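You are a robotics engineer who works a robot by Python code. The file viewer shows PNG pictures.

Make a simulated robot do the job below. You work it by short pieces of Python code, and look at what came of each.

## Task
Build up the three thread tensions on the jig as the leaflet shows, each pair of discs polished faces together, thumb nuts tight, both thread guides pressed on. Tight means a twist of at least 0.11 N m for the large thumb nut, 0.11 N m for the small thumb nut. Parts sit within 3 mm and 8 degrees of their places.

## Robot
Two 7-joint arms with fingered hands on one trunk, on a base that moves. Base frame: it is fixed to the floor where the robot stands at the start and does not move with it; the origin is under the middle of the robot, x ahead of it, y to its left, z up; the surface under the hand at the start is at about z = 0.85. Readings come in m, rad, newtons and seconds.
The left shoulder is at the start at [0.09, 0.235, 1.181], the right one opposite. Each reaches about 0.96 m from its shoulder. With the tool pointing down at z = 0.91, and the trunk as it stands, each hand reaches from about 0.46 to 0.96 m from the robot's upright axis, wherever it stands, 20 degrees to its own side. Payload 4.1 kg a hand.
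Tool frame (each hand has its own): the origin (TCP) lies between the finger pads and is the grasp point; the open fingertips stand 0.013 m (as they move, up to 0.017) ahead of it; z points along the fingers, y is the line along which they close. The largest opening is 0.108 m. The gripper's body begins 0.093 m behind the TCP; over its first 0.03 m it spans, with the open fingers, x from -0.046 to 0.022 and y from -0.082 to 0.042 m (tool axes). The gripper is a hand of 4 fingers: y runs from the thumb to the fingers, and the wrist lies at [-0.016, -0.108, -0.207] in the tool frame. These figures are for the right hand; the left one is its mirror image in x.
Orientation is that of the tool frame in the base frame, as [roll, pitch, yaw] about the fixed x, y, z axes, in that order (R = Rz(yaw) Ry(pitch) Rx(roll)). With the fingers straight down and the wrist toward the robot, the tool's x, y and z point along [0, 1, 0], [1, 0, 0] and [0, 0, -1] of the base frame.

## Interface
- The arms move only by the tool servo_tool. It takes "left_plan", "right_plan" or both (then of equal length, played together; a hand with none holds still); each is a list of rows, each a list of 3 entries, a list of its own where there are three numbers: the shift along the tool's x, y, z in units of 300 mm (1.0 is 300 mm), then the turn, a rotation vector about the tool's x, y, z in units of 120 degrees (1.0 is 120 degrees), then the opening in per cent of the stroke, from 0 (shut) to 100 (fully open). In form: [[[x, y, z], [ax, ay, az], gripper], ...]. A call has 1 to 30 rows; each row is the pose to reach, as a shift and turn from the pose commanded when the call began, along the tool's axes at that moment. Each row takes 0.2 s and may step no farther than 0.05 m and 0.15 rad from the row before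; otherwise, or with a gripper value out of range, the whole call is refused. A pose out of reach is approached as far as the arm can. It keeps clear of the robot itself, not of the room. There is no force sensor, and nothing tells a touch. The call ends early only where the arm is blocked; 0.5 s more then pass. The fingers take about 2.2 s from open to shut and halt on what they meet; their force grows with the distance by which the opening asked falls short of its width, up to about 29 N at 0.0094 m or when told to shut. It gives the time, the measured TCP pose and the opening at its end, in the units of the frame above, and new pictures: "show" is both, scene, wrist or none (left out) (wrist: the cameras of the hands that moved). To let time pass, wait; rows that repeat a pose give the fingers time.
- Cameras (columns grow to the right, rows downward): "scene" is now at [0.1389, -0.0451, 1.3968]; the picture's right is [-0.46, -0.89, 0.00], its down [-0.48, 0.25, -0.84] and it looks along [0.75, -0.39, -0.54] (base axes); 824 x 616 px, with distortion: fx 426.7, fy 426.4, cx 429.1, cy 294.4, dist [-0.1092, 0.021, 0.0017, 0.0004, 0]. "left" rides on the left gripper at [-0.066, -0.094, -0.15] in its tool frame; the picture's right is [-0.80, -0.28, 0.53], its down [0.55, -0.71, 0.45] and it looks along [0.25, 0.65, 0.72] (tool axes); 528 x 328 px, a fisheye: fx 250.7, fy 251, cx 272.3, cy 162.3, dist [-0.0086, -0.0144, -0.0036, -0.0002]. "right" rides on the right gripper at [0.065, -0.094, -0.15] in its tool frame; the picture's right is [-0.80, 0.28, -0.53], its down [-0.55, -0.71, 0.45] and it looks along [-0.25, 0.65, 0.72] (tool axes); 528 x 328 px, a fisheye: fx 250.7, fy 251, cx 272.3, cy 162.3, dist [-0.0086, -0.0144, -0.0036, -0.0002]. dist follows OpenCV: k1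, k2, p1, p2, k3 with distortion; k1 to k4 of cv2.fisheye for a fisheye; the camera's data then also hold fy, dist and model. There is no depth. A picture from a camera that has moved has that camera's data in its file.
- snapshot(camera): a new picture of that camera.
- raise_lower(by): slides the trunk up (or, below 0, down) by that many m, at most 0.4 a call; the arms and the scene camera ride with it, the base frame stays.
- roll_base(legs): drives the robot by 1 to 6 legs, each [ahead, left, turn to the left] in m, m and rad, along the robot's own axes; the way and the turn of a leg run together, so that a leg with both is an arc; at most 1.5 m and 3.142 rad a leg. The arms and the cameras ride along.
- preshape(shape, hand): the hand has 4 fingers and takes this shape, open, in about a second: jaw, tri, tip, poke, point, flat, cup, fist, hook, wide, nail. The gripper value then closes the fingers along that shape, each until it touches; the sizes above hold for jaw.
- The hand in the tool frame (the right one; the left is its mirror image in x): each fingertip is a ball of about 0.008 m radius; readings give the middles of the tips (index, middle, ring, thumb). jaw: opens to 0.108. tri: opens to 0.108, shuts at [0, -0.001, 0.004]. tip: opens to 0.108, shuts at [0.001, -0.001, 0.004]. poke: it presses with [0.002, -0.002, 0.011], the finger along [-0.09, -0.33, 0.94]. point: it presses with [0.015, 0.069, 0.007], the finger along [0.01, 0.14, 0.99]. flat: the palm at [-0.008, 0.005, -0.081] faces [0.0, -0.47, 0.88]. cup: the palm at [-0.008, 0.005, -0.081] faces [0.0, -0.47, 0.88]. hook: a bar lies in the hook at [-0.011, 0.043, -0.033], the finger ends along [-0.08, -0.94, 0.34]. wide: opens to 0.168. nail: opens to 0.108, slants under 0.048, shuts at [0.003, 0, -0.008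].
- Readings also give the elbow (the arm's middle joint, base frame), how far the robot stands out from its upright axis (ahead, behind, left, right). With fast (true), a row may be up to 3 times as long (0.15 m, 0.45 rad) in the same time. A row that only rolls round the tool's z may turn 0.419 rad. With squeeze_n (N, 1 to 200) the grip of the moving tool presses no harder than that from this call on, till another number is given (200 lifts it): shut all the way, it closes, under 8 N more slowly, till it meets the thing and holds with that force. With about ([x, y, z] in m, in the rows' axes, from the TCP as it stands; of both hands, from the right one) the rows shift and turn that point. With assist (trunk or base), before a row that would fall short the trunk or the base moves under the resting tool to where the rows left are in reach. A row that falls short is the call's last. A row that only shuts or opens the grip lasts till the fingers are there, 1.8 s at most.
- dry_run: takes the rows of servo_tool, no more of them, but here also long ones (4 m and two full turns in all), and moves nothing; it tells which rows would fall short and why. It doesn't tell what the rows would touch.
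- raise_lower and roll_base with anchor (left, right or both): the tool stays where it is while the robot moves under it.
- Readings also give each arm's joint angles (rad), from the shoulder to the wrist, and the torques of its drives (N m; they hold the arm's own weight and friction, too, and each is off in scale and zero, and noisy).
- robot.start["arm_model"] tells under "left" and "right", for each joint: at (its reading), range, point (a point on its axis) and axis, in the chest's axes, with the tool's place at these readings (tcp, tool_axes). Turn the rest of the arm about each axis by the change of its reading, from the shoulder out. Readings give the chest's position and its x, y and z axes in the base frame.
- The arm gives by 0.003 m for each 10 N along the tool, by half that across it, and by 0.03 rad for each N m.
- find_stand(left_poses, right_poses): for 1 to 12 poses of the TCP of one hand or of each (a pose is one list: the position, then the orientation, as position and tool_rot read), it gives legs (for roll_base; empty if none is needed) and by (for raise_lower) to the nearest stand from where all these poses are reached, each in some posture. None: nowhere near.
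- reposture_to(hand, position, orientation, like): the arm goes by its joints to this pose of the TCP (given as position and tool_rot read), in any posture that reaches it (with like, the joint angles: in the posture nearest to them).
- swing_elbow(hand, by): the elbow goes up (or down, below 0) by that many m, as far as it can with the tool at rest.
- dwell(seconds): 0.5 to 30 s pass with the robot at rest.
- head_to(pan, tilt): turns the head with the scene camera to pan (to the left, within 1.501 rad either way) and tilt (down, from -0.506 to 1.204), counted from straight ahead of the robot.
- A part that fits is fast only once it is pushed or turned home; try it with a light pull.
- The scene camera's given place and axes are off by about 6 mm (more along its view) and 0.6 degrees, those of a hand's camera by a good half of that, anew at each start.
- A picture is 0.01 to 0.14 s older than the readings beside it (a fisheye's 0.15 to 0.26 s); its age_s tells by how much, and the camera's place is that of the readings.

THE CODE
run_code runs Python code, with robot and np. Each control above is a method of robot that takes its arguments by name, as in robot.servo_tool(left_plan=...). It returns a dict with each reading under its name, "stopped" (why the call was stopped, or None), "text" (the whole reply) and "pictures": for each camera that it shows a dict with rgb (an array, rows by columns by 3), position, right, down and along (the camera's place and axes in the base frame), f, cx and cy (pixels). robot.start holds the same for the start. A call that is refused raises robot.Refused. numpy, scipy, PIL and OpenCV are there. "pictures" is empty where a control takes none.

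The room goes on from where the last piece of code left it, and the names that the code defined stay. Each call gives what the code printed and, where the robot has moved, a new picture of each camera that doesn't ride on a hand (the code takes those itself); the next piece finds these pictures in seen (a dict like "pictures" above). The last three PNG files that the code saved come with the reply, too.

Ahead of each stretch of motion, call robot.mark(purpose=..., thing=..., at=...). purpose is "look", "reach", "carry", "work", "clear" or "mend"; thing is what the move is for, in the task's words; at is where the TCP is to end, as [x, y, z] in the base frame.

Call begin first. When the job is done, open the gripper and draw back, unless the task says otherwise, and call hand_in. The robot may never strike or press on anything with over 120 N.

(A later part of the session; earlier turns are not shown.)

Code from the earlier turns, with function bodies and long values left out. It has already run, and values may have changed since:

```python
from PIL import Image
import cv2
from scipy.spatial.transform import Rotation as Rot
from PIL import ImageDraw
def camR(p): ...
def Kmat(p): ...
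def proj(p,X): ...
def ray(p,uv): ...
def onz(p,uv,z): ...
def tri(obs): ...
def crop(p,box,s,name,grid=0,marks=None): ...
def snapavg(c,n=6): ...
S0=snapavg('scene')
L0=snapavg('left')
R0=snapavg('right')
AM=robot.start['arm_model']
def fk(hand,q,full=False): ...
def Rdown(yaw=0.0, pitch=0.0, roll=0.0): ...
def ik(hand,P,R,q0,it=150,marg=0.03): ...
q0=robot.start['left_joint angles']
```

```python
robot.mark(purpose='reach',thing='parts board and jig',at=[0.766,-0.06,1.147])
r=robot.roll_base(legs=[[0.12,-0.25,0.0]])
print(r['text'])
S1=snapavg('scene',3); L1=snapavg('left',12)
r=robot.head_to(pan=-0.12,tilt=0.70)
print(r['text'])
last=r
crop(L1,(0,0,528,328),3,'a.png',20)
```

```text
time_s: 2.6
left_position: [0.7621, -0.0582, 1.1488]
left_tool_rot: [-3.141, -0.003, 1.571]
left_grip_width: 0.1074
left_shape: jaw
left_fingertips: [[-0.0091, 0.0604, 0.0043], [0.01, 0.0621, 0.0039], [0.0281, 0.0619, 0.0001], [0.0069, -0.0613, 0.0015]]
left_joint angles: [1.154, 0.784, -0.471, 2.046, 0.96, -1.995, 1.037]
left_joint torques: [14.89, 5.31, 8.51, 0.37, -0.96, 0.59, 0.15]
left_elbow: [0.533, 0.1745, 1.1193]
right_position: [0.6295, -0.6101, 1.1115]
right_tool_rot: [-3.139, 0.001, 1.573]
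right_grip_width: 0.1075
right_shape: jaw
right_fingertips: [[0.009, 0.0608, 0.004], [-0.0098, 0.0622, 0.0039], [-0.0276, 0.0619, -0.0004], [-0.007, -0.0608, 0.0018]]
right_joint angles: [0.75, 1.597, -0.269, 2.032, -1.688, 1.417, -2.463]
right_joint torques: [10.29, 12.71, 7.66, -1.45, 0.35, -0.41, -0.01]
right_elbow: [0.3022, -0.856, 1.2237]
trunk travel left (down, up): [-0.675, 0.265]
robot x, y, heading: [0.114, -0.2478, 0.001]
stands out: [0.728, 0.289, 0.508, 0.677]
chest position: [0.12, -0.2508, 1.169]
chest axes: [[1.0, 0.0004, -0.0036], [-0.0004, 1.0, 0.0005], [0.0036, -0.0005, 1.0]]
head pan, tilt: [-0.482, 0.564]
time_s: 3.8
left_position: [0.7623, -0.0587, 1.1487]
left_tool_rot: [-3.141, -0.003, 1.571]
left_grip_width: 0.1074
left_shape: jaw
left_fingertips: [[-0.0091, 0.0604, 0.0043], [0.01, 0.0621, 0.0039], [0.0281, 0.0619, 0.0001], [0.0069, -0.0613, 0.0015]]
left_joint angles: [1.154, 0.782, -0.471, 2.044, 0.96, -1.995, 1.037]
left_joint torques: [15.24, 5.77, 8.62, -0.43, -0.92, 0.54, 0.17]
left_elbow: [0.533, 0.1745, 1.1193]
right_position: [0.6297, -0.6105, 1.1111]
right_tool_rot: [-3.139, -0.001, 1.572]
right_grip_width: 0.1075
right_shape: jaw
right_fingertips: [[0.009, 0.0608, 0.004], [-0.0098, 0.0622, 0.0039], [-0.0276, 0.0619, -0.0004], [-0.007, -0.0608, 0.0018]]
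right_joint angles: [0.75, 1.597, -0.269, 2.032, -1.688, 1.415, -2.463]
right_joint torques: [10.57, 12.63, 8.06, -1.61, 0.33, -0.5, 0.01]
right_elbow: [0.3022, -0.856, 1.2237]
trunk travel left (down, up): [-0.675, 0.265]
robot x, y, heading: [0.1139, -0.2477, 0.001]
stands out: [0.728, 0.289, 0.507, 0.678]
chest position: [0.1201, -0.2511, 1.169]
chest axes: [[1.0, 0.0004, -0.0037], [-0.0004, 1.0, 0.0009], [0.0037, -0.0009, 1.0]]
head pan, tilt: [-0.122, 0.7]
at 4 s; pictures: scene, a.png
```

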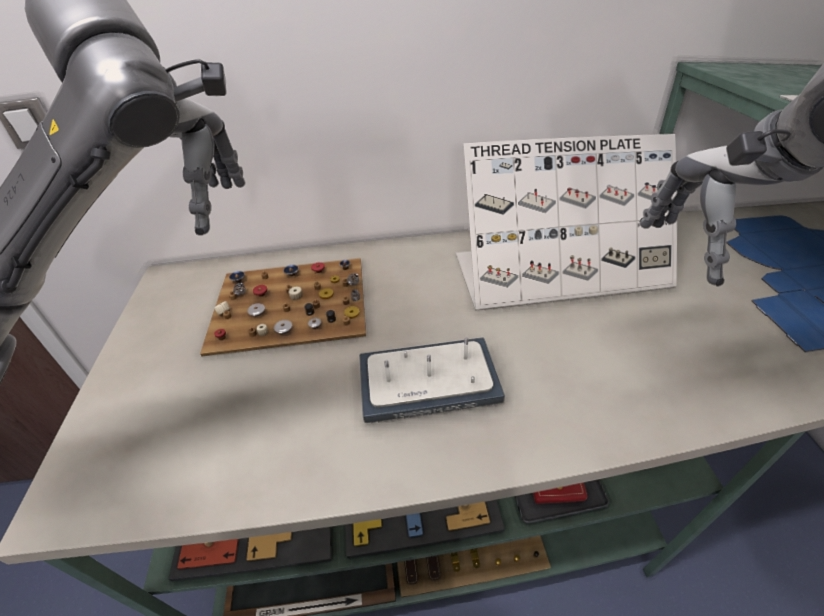

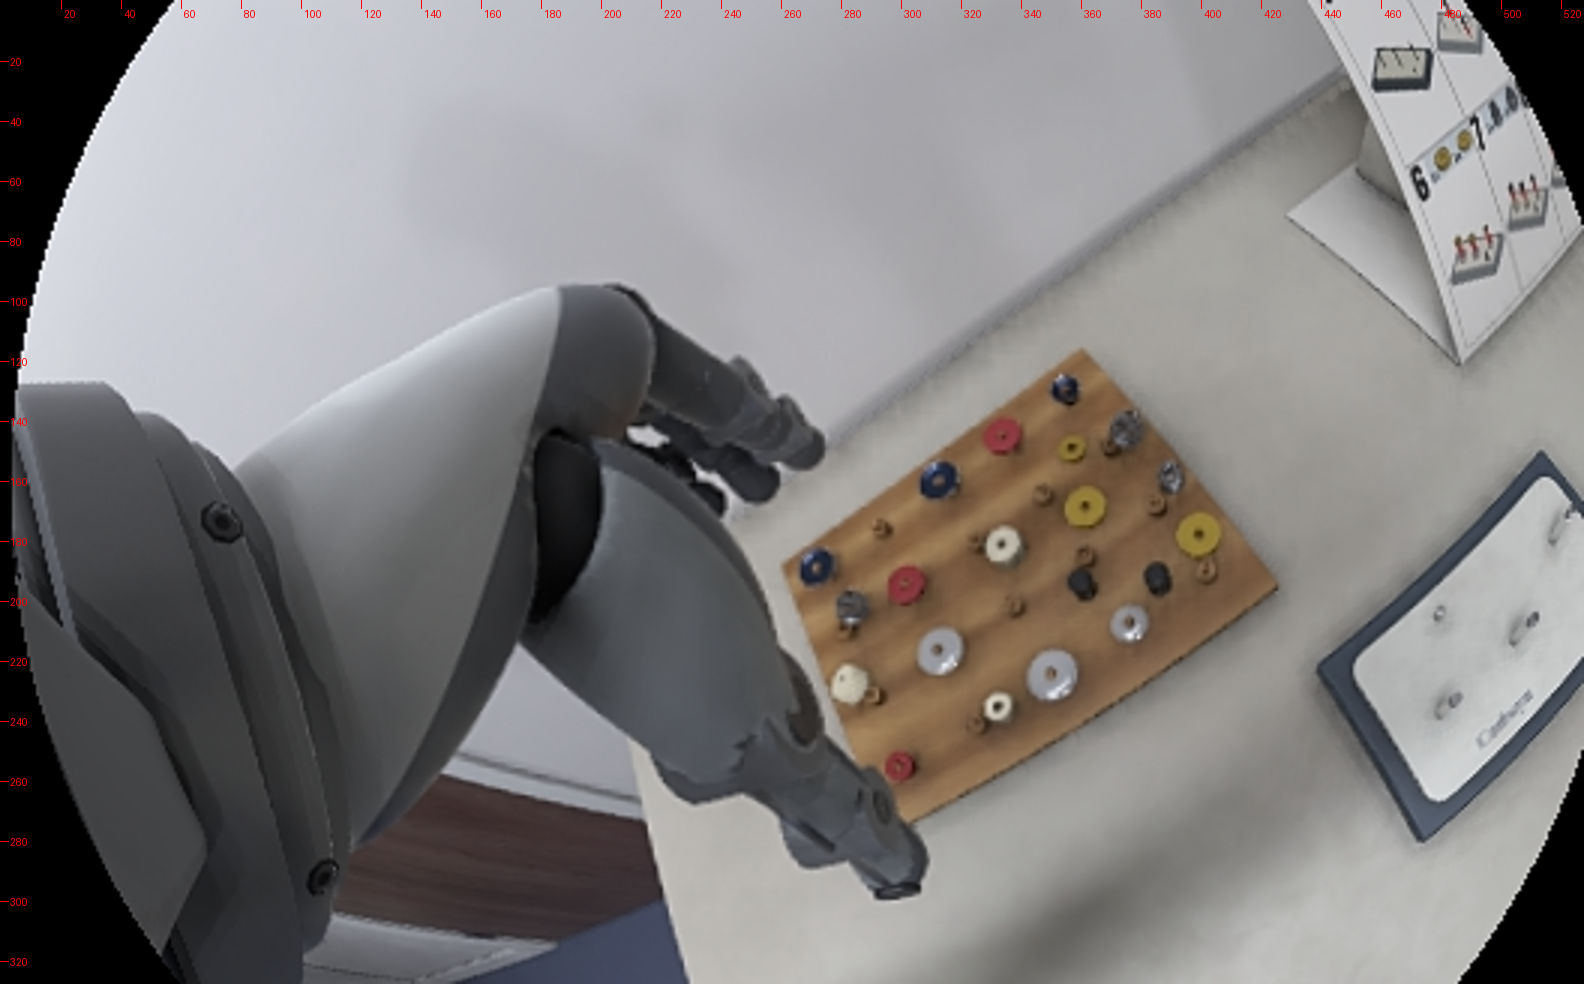

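```python
S2=snapavg('scene',8)
def sharpen(rgb,sig=0.9,it=12):
    img=rgb.astype(np.float32)+1; est=img.copy()
    for _ in range(it):
        c=cv2.GaussianBlur(est,(0,0),sig); est=est*cv2.GaussianBlur(img/np.maximum(c,1e-3),(0,0),sig)
    return est-1
sh=sharpen(S2['rgb'],0.8,15)
crop(sh,(460,130,685,230),8,'a.png',10)
crop(sh,(465,215,690,315),8,'b.png',10)
crop(sh,(195,250,375,360),9,'c.png',10)
```

```text
at 4 s; pictures: a.png, b.png, c.png
```

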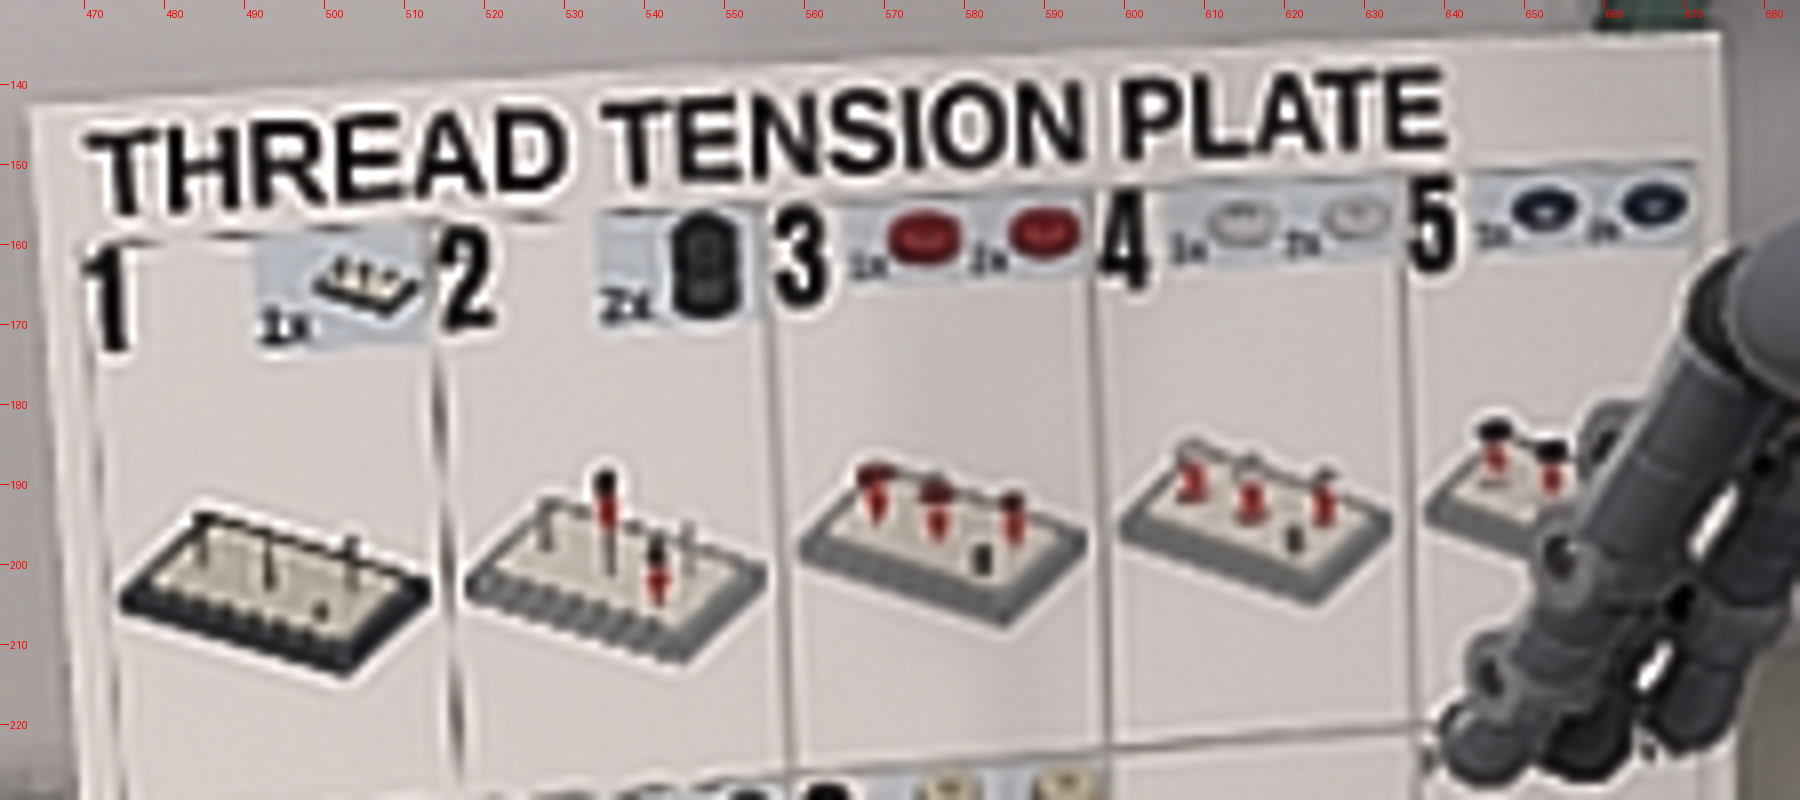

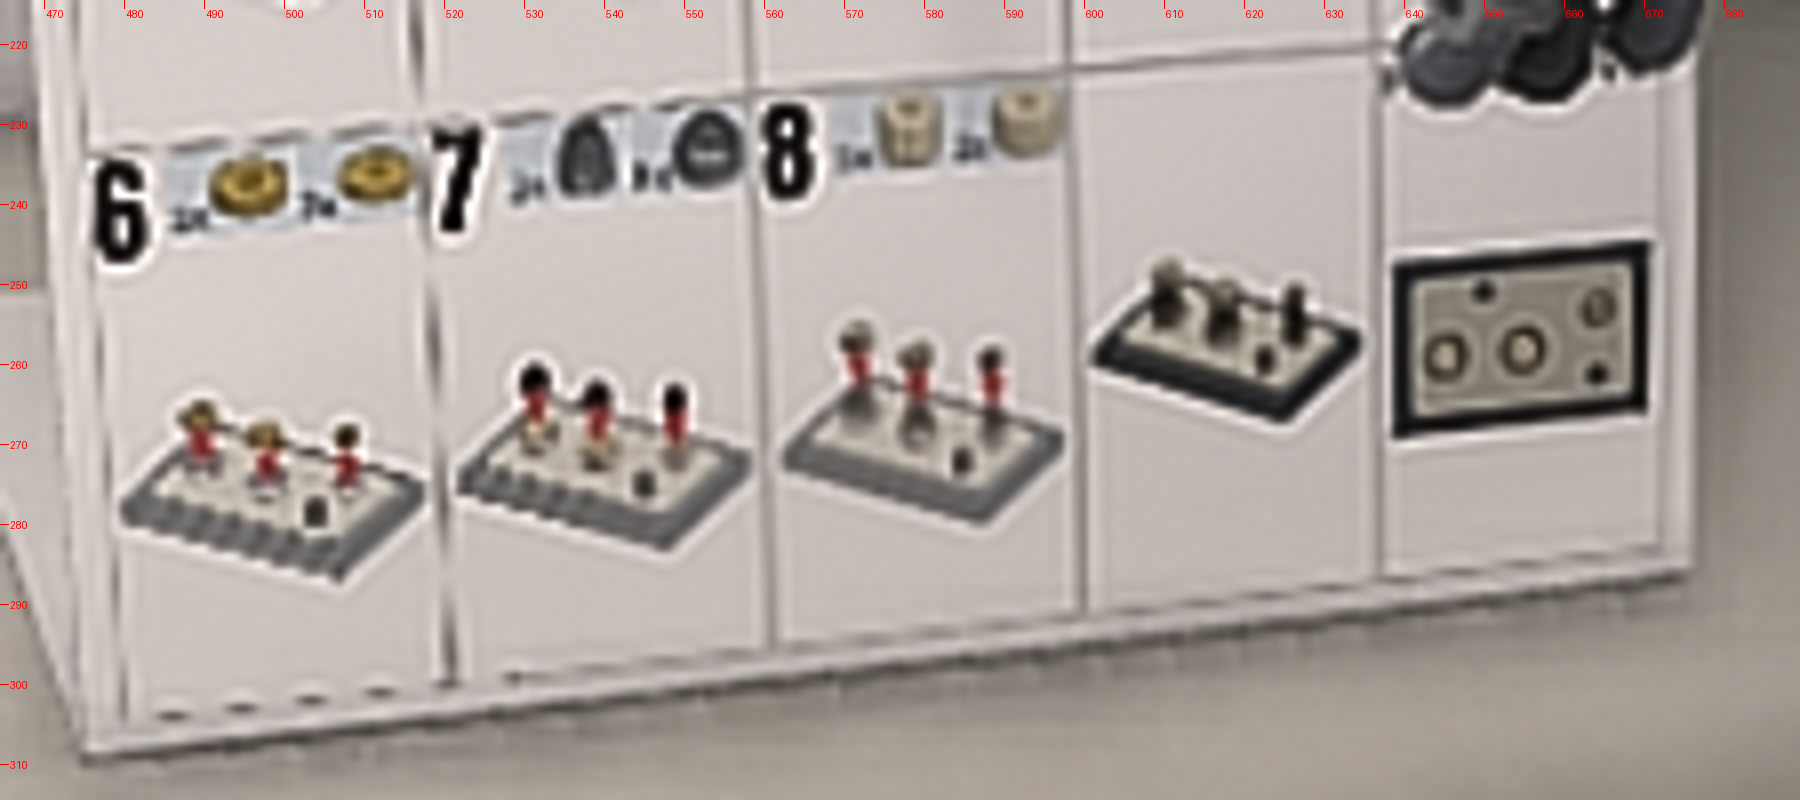

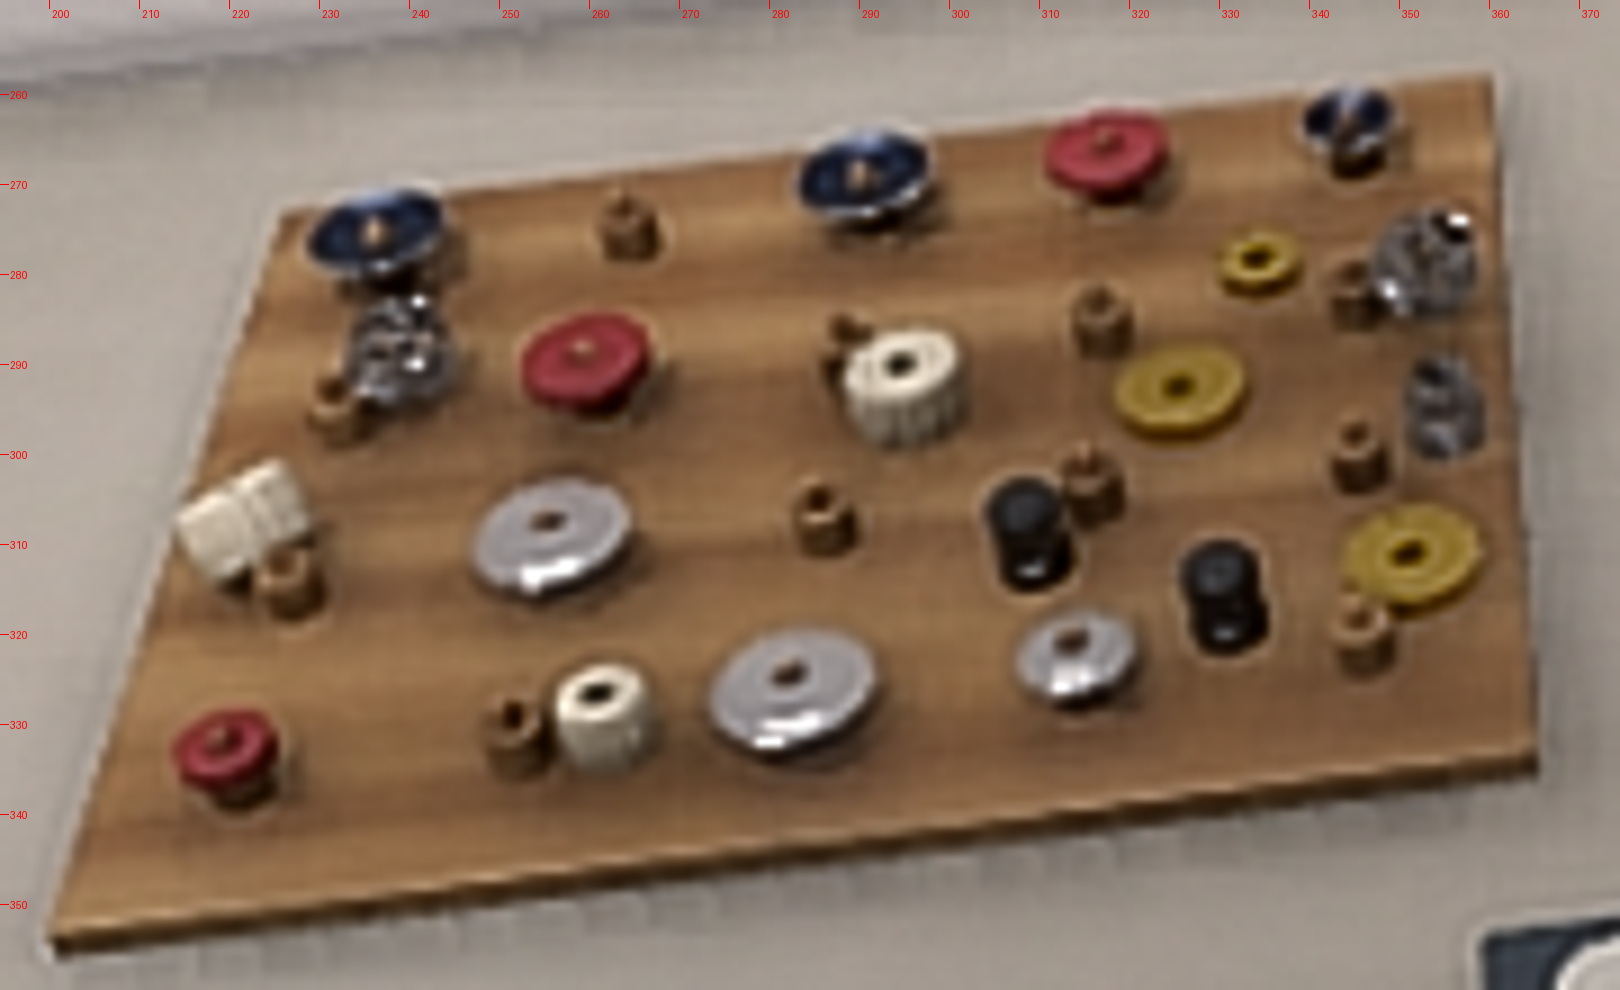

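```python
crop(L1,(255,110,435,280),7,'a.png',10)
crop(L1,(430,140,528,290),8,'b.png',10)
crop(S2,(350,330,515,425),10,'c.png',10)
```

```text
at 4 s; pictures: a.png, b.png, c.png
```

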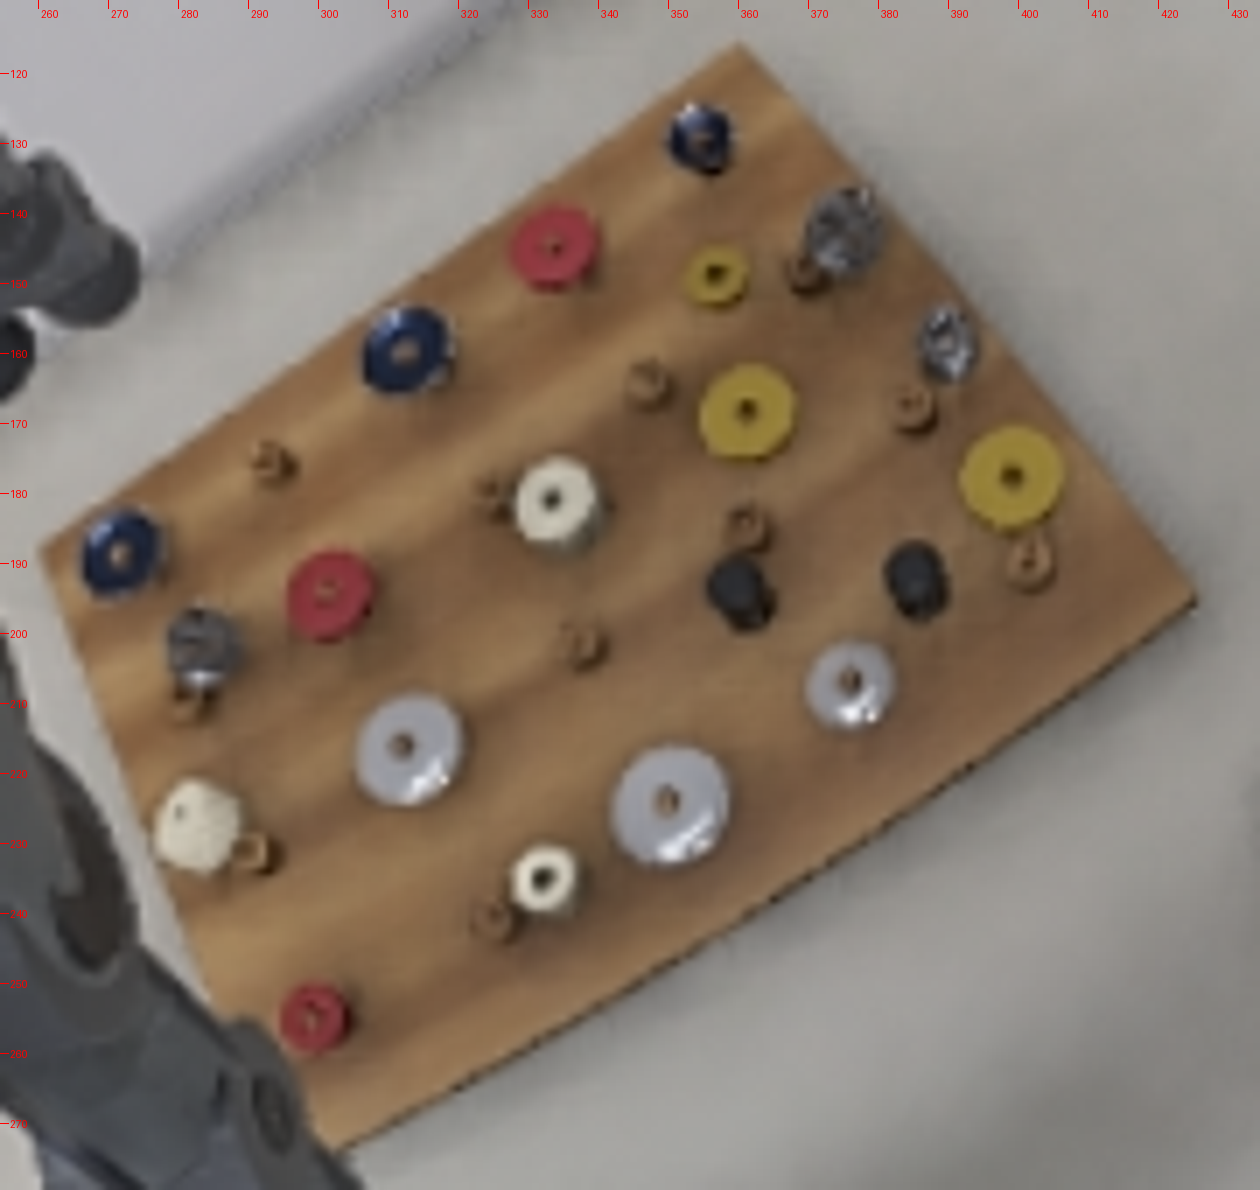

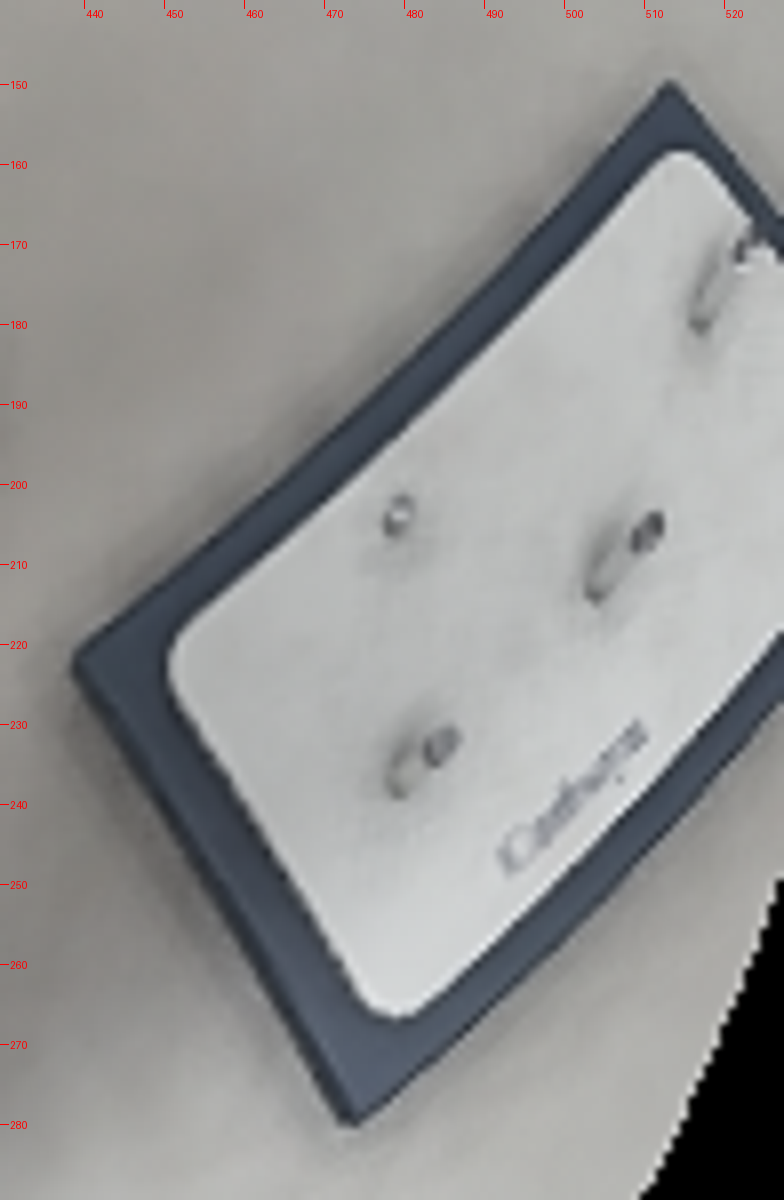

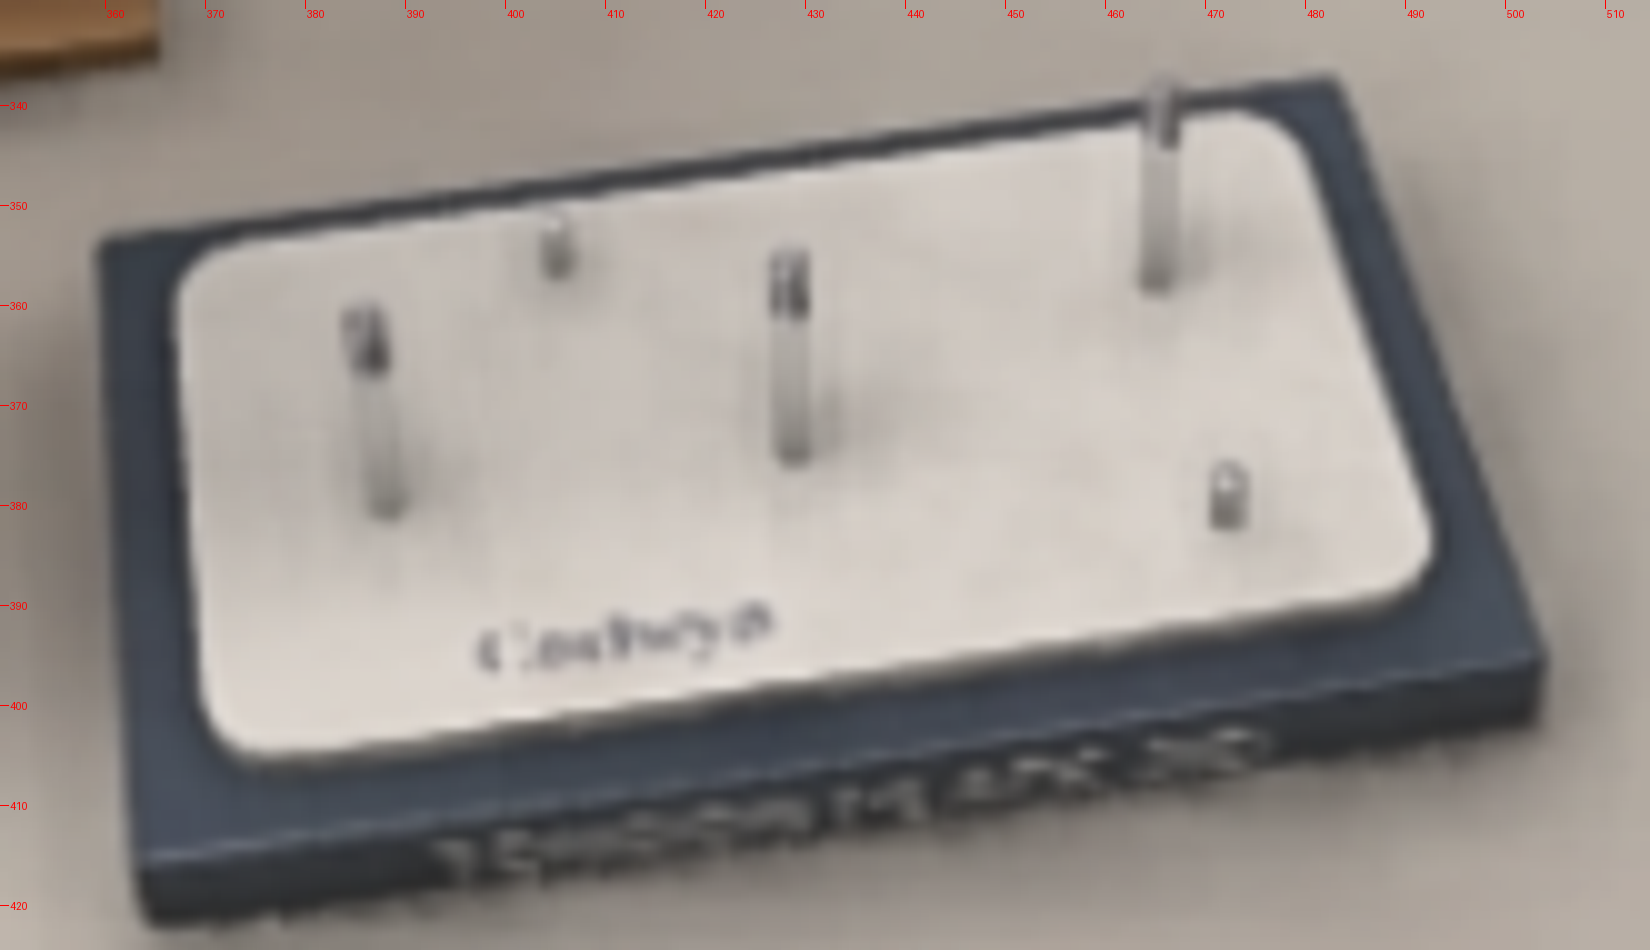

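```python
from scipy.optimize import least_squares
from scipy import ndimage as ndi
V={}   # name -> picture dict (raw pose), with 'cam'
OBS={} # (view, point) -> (uv, sigma)
def addview(n,p,cam): p['cam']=cam; V[n]=p
addview('S0',S0,'scene');addview('S1',S1,'scene');addview('S2',S2,'scene');addview('L0',L0,'left');addview('L1',L1,'left');addview('R0',R0,'right')
def addobs(v,org,s,d,sig=0.4):
    for k,(X,Y) in d.items(): OBS[(v,k)]=(np.array([org[0]+X/s-.5,org[1]+Y/s-.5]),sig)
addobs('S0',(180,280),8,dict(wS=(995,274),wL1=(980,372),wL2=(1227,440),nL1=(746,397),nS=(613,669),dL1=(498,568),dL2=(771,622),dS=(998,548),g1=(910,472),g2=(1095,474),cFL=(190,965),cFR=(1390,550),cBR=(1108,118),cBL=(102,415)))
addobs('L0',(315,30),8,dict(wS=(783,245),wL1=(843,340),wL2=(1096,369),nL1=(681,409),nS=(762,707),dL1=(581,624),dL2=(865,631),dS=(1005,516),g1=(878,452),g2=(1038,428),cFL=(524,1072),cFR=(1277,455),cBR=(748,88),cBL=(94,557)))
addobs('S2',(195,250),9,dict(wS=(1258,258),wL1=(1179,387),wL2=(1410,552),nL1=(900,364),nS=(598,693),dL1=(549,521),dL2=(789,674),dS=(1072,641),g1=(1024,506),g2=(1220,569),cFL=(50,936),cFR=(1538,752),cBR=(1492,73),cBL=(282,213)))
addobs('L1',(255,110),7,dict(wS=(716,273),wL1=(747,410),wL2=(1012,476),nL1=(552,499),nS=(543,878),dL1=(402,746),dL2=(667,801),dS=(850,681),g1=(736,585),g2=(914,570),cFR=(1198,592),cBR=(738,40),cBL=(37,552)))
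addobs('S0',(350,315),10,dict(s1b=(440,585),s2b=(743,465),s3b=(961,288),p1b=(486,390),p2b=(1096,427),jFL=(360,900),jFR=(1372,468),jBR=(1017,130),jBL=(80,472)),0.5)
addobs('S2',(350,330),10,dict(s1b=(387,507),s2b=(793,455),s3b=(1156,284),p1b=(558,269),p2b=(1227,519),jFL=(133,860),jFR=(1548,652),jBR=(1336,73),jBL=(95,240)),0.5)
addobs('L1',(430,140),8,dict(s1b=(399,786),s2b=(596,592),s3b=(700,323),p1b=(394,526),jFL=(355,1127),jBR=(671,78),jBL=(74,660)),0.5)
addobs('R0',(130,100),8,dict(s1b=(370,350),s2b=(600,493),s3b=(863,556),p1b=(566,289),p2b=(791,718),jFL=(82,440),jFR=(880,925),jBR=(1044,527),jBL=(358,85)),0.7)
CAL={c:np.zeros(6) for c in ['scene','left','right']}
PT={}; DV={}
def applycal(p,c,dv=None):
    R=camR(p); q=dict(p)
    pos=p['position']+R@c[:3]; R2=R@Rot.from_rotvec(c[3:]).as_matrix()
    if dv is not None:
        pos=pos+dv[:3]; R2=Rot.from_rotvec(dv[3:]).as_matrix()@R2
    q['position']=pos;q['right']=R2[:,0];q['down']=R2[:,1];q['along']=R2[:,2]; return q
def cv(n): return applycal(V[n],CAL[V[n]['cam']],DV.get(n))
def BA(verbose=True):
    pts=sorted({k for v,k in OBS if sum(1 for vv,kk in OBS if kk==k)>=2}); vs=sorted({v for v,k in OBS if k in pts}); cams=['scene','left','right']
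    for k in pts:
        if k not in PT: PT[k]=tri([(cv(v),OBS[(v,kk)][0]) for v,kk in OBS if kk==k])[0]
    x0=np.r_[np.concatenate([CAL[c] for c in cams]),np.concatenate([DV.get(v,np.zeros(6)) for v in vs]),np.concatenate([PT[k] for k in pts])]
    byv={v:[k for vv,k in OBS if vv==v and k in pts] for v in vs}
    uv={v:np.array([OBS[(v,k)][0] for k in byv[v]]) for v in vs}; sg={v:np.array([OBS[(v,k)][1] for k in byv[v]]) for v in vs}
    idx={v:[pts.index(k) for k in byv[v]] for v in vs}
    def f(x,split=False):
        C={c:x[6*i:6*i+6] for i,c in enumerate(cams)}; D=x[18:18+6*len(vs)].reshape(-1,6); X=x[18+6*len(vs):].reshape(-1,3); res=[];out={}
        for i,v in enumerate(vs):
            e=proj(applycal(V[v],C[V[v]['cam']],D[i]),X[idx[v]])-uv[v]; out[v]=e
            res.append((e/sg[v][:,None]).ravel())
            res.append(D[i]/(np.r_[[.0003]*3,[.001]*3] if v[1:]!='0' else np.r_[[.0007]*3,[.0012]*3]))
        res.append(C['scene']/np.r_[.005,.005,.008,[.008]*3]);res.append(C['left']/np.r_[.003,.003,.004,[.005]*3]);res.append(C['right']/np.r_[.003,.003,.004,[.005]*3])
        return out if split else np.concatenate(res)
    s=least_squares(f,x0,x_scale=0.001,loss='soft_l1',f_scale=2.0)
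    x=s.x
    for i,c in enumerate(cams): CAL[c]=x[6*i:6*i+6]
    for i,v in enumerate(vs): DV[v]=x[18+6*i:24+6*i]
    cov=np.linalg.inv(s.jac.T@s.jac); sd=np.sqrt(np.diag(cov))
    for i,k in enumerate(pts): PT[k]=x[18+6*len(vs):].reshape(-1,3)[i]
    if verbose:
        o=f(x,True)
        for v in vs: print(v,'rms',np.sqrt((o[v]**2).mean()).round(2),'dv',(DV[v]*1000).round(1),[(k,e.round(1)) for k,e in zip(byv[v],o[v]) if np.abs(e).max()>0.9])
        for i,c in enumerate(cams): print(c,(CAL[c]*1000).round(1),'+-',(sd[6*i:6*i+6]*1000).round(1))
        for i,k in enumerate(pts): print(k,PT[k],(sd[18+6*len(vs):].reshape(-1,3)[i]*1000).round(1))
BA()
```

```text
L0 rms 0.1 dv [ 0.1 -0.1 -0.1 -0.2  0.2  0.1] []
L1 rms 0.11 dv [-0.   0.   0.   0.2  0.1 -0. ] []
R0 rms 0.42 dv [-0.  -0.1 -0.  -0.2  0.1 -0. ] [('jFR', array([ 1.2, -0.1]))]
S0 rms 0.16 dv [ 0.1  0.2  0.1  0.5 -0.2  0.5] []
S2 rms 0.22 dv [-0.  -0.  -0.  -0.2 -0.1 -0.3] [('jFL', array([0.1, 0.9]))]
scene [-1.2  0.  -4.6  6.6 -2.8 12.4] +- [3.  3.  3.3 4.3 3.7 3.9]
left [-1.1  1.5  0.  -5.8  0.1  1. ] +- [2.3 2.2 2.7 3.8 3.7 2.9]
right [ 1.2  1.2  1.  -1.8  1.5 -2.1] +- [2.4 2.4 2.9 4.4 4.4 4.3]
cBL [1.017  0.0851 0.8585] [3.6 2.9 4. ]
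cBR [ 1.0281 -0.2034  0.8598] [3.9 2.6 4.4]
cFL [0.786  0.0766 0.8563] [2.8 2.7 3.5]
cFR [ 0.7961 -0.2115  0.858 ] [2.7 2.4 3.7]
dL1 [ 0.8775 -0.008   0.8716] [2.8 2.6 3.5]
dL2 [ 0.8236 -0.0657  0.8718] [2.6 2.5 3.4]
dS [ 0.8251 -0.1216  0.8724] [2.7 2.4 3.5]
g1 [ 0.8648 -0.1089  0.874 ] [2.8 2.5 3.6]
g2 [ 0.84   -0.1505  0.8744] [2.7 2.4 3.6]
jBL [ 0.7376 -0.2013  0.871 ] [2.6 2.3 3.6]
jBR [ 0.746  -0.4095  0.8714] [2.9 2.6 4.2]
jFL [ 0.616 -0.206  0.87 ] [2.4 2.3 3.5]
jFR [ 0.6224 -0.413   0.8731] [3.4 2.8 5.3]
nL1 [ 0.9177 -0.0773  0.8733] [3.  2.6 3.7]
nS [ 0.8222 -0.0283  0.8731] [2.6 2.5 3.4]
p1b [ 0.7155 -0.2754  0.8779] [2.6 2.3 3.7]
p2b [ 0.6513 -0.3709  0.8778] [3.3 2.5 4.9]
s1b [ 0.6707 -0.246   0.8777] [2.4 2.3 3.5]
s2b [ 0.6726 -0.3079  0.8782] [2.5 2.3 3.7]
s3b [ 0.6988 -0.369   0.8782] [2.6 2.4 3.9]
wL1 [ 0.9117 -0.1367  0.8647] [3.1 2.5 3.8]
wL2 [ 0.8501 -0.187   0.8652] [2.8 2.4 3.7]
wS [ 0.9555 -0.1518  0.8649] [3.3 2.5 4. ]
at 4 s; pictures: none, as the robot has not moved
```

```python
from scipy.spatial.transform import Slerp
def meas(r=None,hand='left'):
    r=r or last
    return np.array(r[hand+'_position'],float),Rot.from_euler('xyz',r[hand+'_tool_rot']).as_matrix()
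CMD={h:list(meas(robot.start if False else last,h)) for h in ['left','right']}
GR={'left':100.,'right':100.}
LOG=[]
def yawof(R): return np.degrees(np.arctan2(R[1,1],R[0,1]))
def status(r=None,hand='left'):
    r=r or last; P,R=meas(r,hand)
    e=Rot.from_matrix(R@CMD[hand][1].T).as_rotvec()
    print(f"t={r['time_s']} P={P} yaw={yawof(R):.1f} dP(mm)={((P-CMD[hand][0])*1000).round(1)} dR(mrad)={(e*1000).round(0)} w={r[hand+'_grip_width']} stopped={r['stopped']}")
    print('  tips',r[hand+'_fingertips'],'\n  q',r[hand+'_joint angles'],'elbow',r[hand+'_elbow'],'tau',r[hand+'_joint torques'])
def torows(poses,hand='left'):
    P0,R0_=CMD[hand]; rows=[]
    for P,R,g in poses:
        rows.append([(R0_.T@(np.array(P)-P0)/0.3).tolist(),(Rot.from_matrix(R0_.T@R).as_rotvec()/np.radians(120)).tolist(),float(np.clip(g,0,100))])
    return rows
def play(poses,hand='left',quiet=False,**kw):
    global last
    for i in range(0,len(poses),30):
        ch=poses[i:i+30]
        r=robot.servo_tool(**{hand+'_plan':torows(ch,hand)},**kw); last=r
        CMD[hand]=[np.array(ch[-1][0],float),np.array(ch[-1][1])]; GR[hand]=ch[-1][2]; LOG.append((hand,CMD[hand][0].copy(),CMD[hand][1].copy(),GR[hand],{k:v for k,v in r.items() if k!='pictures'}))
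        if r['stopped']:
            print('STOPPED',r['stopped'],r['text']); CMD[hand]=list(meas(r,hand)); break
    if not quiet: status(r,hand)
    return r
def seg(P1,R1=None,g=None,step=0.035,rstep=0.12,start=None,n=None,hand='left',ease=False):
    P0,R0_,g0=start if start is not None else (CMD[hand][0],CMD[hand][1],GR[hand])
    P1=np.array(P1,float); R1=R0_ if R1 is None else R1; g=g0 if g is None else g
    w=Rot.from_matrix(R0_.T@R1).as_rotvec()
    k=1.5 if ease else 1
    n=n or max(1,int(np.ceil(k*max(np.linalg.norm(P1-P0)/step,np.linalg.norm(w)/rstep)-1e-6)))
    out=[]
    for i in range(1,n+1):
        s=i/n
        if ease: s=s*s*(3-2*s)
        out.append((P0+(P1-P0)*s,R0_@Rot.from_rotvec(w*s).as_matrix(),g0+(g-g0)*s))
    return out
def arc(P1,R1=None,g=None,h0=0.03,h1=0.03,step=0.04,rstep=0.13,start=None,hand='left'):
    # cubic Bezier that leaves upward and arrives downward
    P0,R0_,g0=start if start is not None else (CMD[hand][0],CMD[hand][1],GR[hand])
    P1=np.array(P1,float); R1=R0_ if R1 is None else R1; g=g0 if g is None else g
    w=Rot.from_matrix(R0_.T@R1).as_rotvec(); z=np.array([0,0,1.])
    t=np.linspace(0,1,400)[:,None]
    B=(1-t)**3*P0+3*(1-t)**2*t*(P0+z*h0)+3*(1-t)*t**2*(P1+z*h1)+t**3*P1
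    sr=(t*t*(3-2*t))[:,0]
    for n in range(2,60):
        ii=np.round(np.linspace(0,399,n+1)).astype(int)
        if np.linalg.norm(np.diff(B[ii],axis=0),axis=1).max()<=step and np.diff(sr[ii]).max()*np.linalg.norm(w)<=rstep: break
    return [(B[i],R0_@Rot.from_rotvec(w*sr[i]).as_matrix(),g0+(g-g0)*sr[i]) for i in ii[1:]]
def pct(w): return w/0.108*100
nview=[2]
def look(n=10,cam='left'):
    p=snapavg(cam,n); name=cam[0].upper()+str(nview[0]); nview[0]+=1
    if name in V: name+='b'
    p['tcp']=meas(last,'left'); p['tips']=np.array(last['left_fingertips']); addview(name,p,cam); print('view',name); return name
robot.mark(purpose='reach',thing='thread guide',at=[0.84,-0.1505,0.868])
last=robot.preshape(shape='tip',hand='left'); status()
play(arc([0.835,-0.1505,0.93],Rdown(0),pct(0.034),h0=0,h1=0.05))
v=look(); crop(V[v],(0,0,528,328),3,'a.png',20)
```

```text
t=4.7 P=[ 0.7623 -0.0587  1.1488] yaw=0.0 dP(mm)=[0.  0.  0.1] dR(mrad)=[0. 0. 0.] w=0.1006 stopped=None
  tips [[-0.0002, 0.061, 0.003], [0.01, -0.0047, -0.0503], [0.0264, -0.008, -0.0547], [0.0069, -0.0613, 0.0015]] 
  q [1.154, 0.782, -0.471, 2.046, 0.96, -1.995, 1.037] elbow [0.533, 0.1745, 1.1193] tau [14.91, 5.55, 8.29, -0.17, -0.9, 0.67, 0.09]
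t=8.0 P=[ 0.8343 -0.1511  0.931 ] yaw=0.0 dP(mm)=[-0.7 -0.6  1. ] dR(mrad)=[3. 1. 0.] w=0.0339 stopped=None
  tips [[-0.0001, 0.0239, 0.0041], [0.0089, -0.0044, -0.0513], [0.0267, -0.0079, -0.0598], [0.002, -0.0254, 0.0026]] 
  q [1.038, 0.637, -0.937, 1.791, 0.634, -1.532, 1.162] elbow [0.5342, 0.1353, 1.0446] tau [15.76, 4.1, 9.99, 2.97, -1.17, 0.38, 0.14]
view L2
at 8 s; pictures: scene, a.png
```

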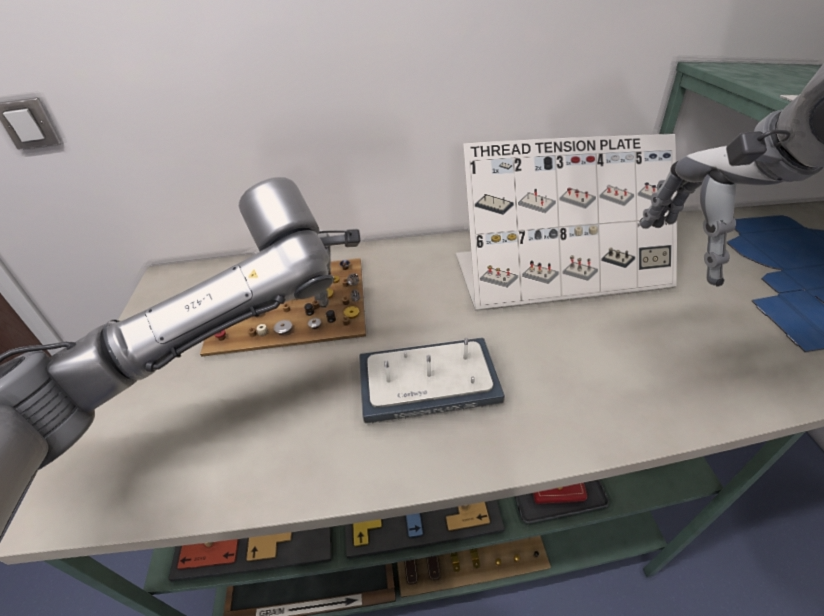

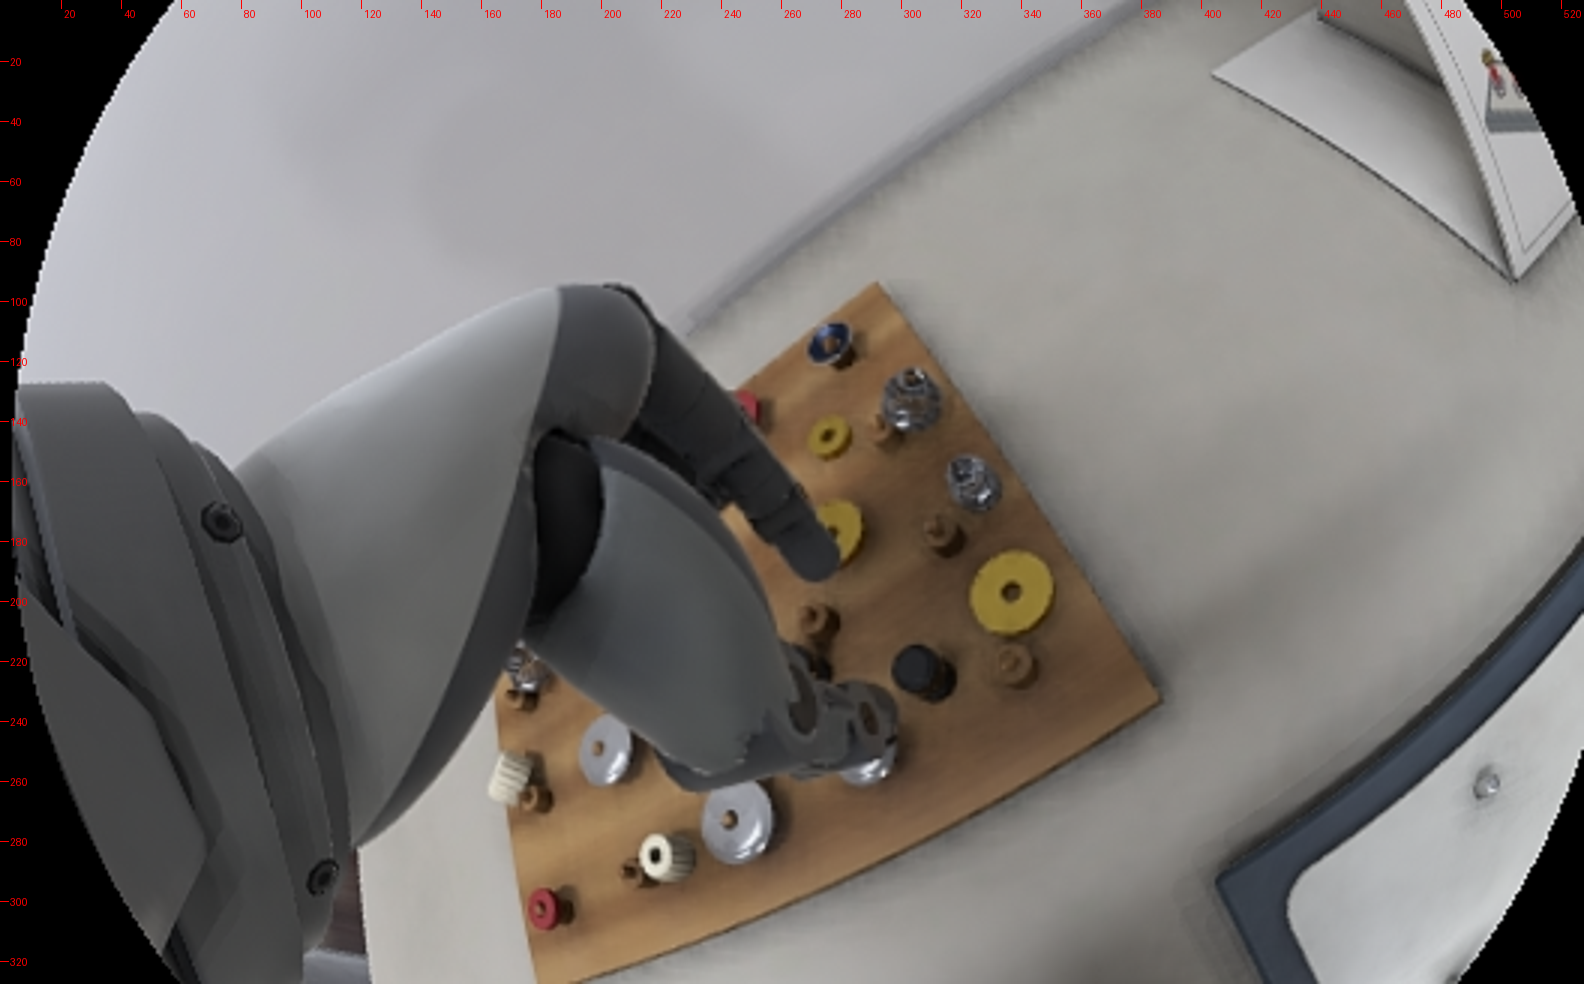

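```python
def show(v,box,s,name,pts=None,extra=None,sharp=False):
    p=cv(v); m=[proj(p,PT[k])[0] for k in (pts if pts is not None else PT)]
    if extra is not None: m+=list(proj(p,extra))
    rgb=sharpen(p['rgb'],0.6,6) if sharp else p['rgb']
    return crop(rgb,box,s,name,10,m)
show('L2',(250,85,395,245),9,'a.png',pts=[])
show('L2',(155,205,315,325),9,'b.png',pts=[])
show('L2',(395,225,528,328),9,'c.png',pts=[])
for k in PT: print(k,proj(cv('L2'),PT[k]))
```

```text
cBL [[161.261  198.7683]]
cBR [[291.5256  91.279 ]]
cFL [[179.6187 329.9355]]
cFR [[387.3788 231.307 ]]
dL1 [[198.9494 248.4833]]
dL2 [[242.8466 272.4358]]
dS [[286.1822 249.2338]]
g1 [[263.6222 220.5899]]
g2 [[305.2516 221.3811]]
jBL [[405.3595 294.9464]]
jBR [[555.39  142.794]]
jFL [[450.729  398.2878]]
jFR [[588.3454 232.4198]]
nL1 [[231.8251 195.8422]]
nS [[217.4535 284.6102]]
p1b [[495.219  263.0815]]
p2b [[575.8108 241.6926]]
s1b [[483.6441 330.8974]]
s2b [[538.1718 276.5909]]
s3b [[563.7869 203.718 ]]
wL1 [[276.4525 176.356 ]]
wL2 [[337.0714 195.9403]]
wS [[275.6908 143.3198]]
at 8 s; pictures: a.png, b.png, c.png
```

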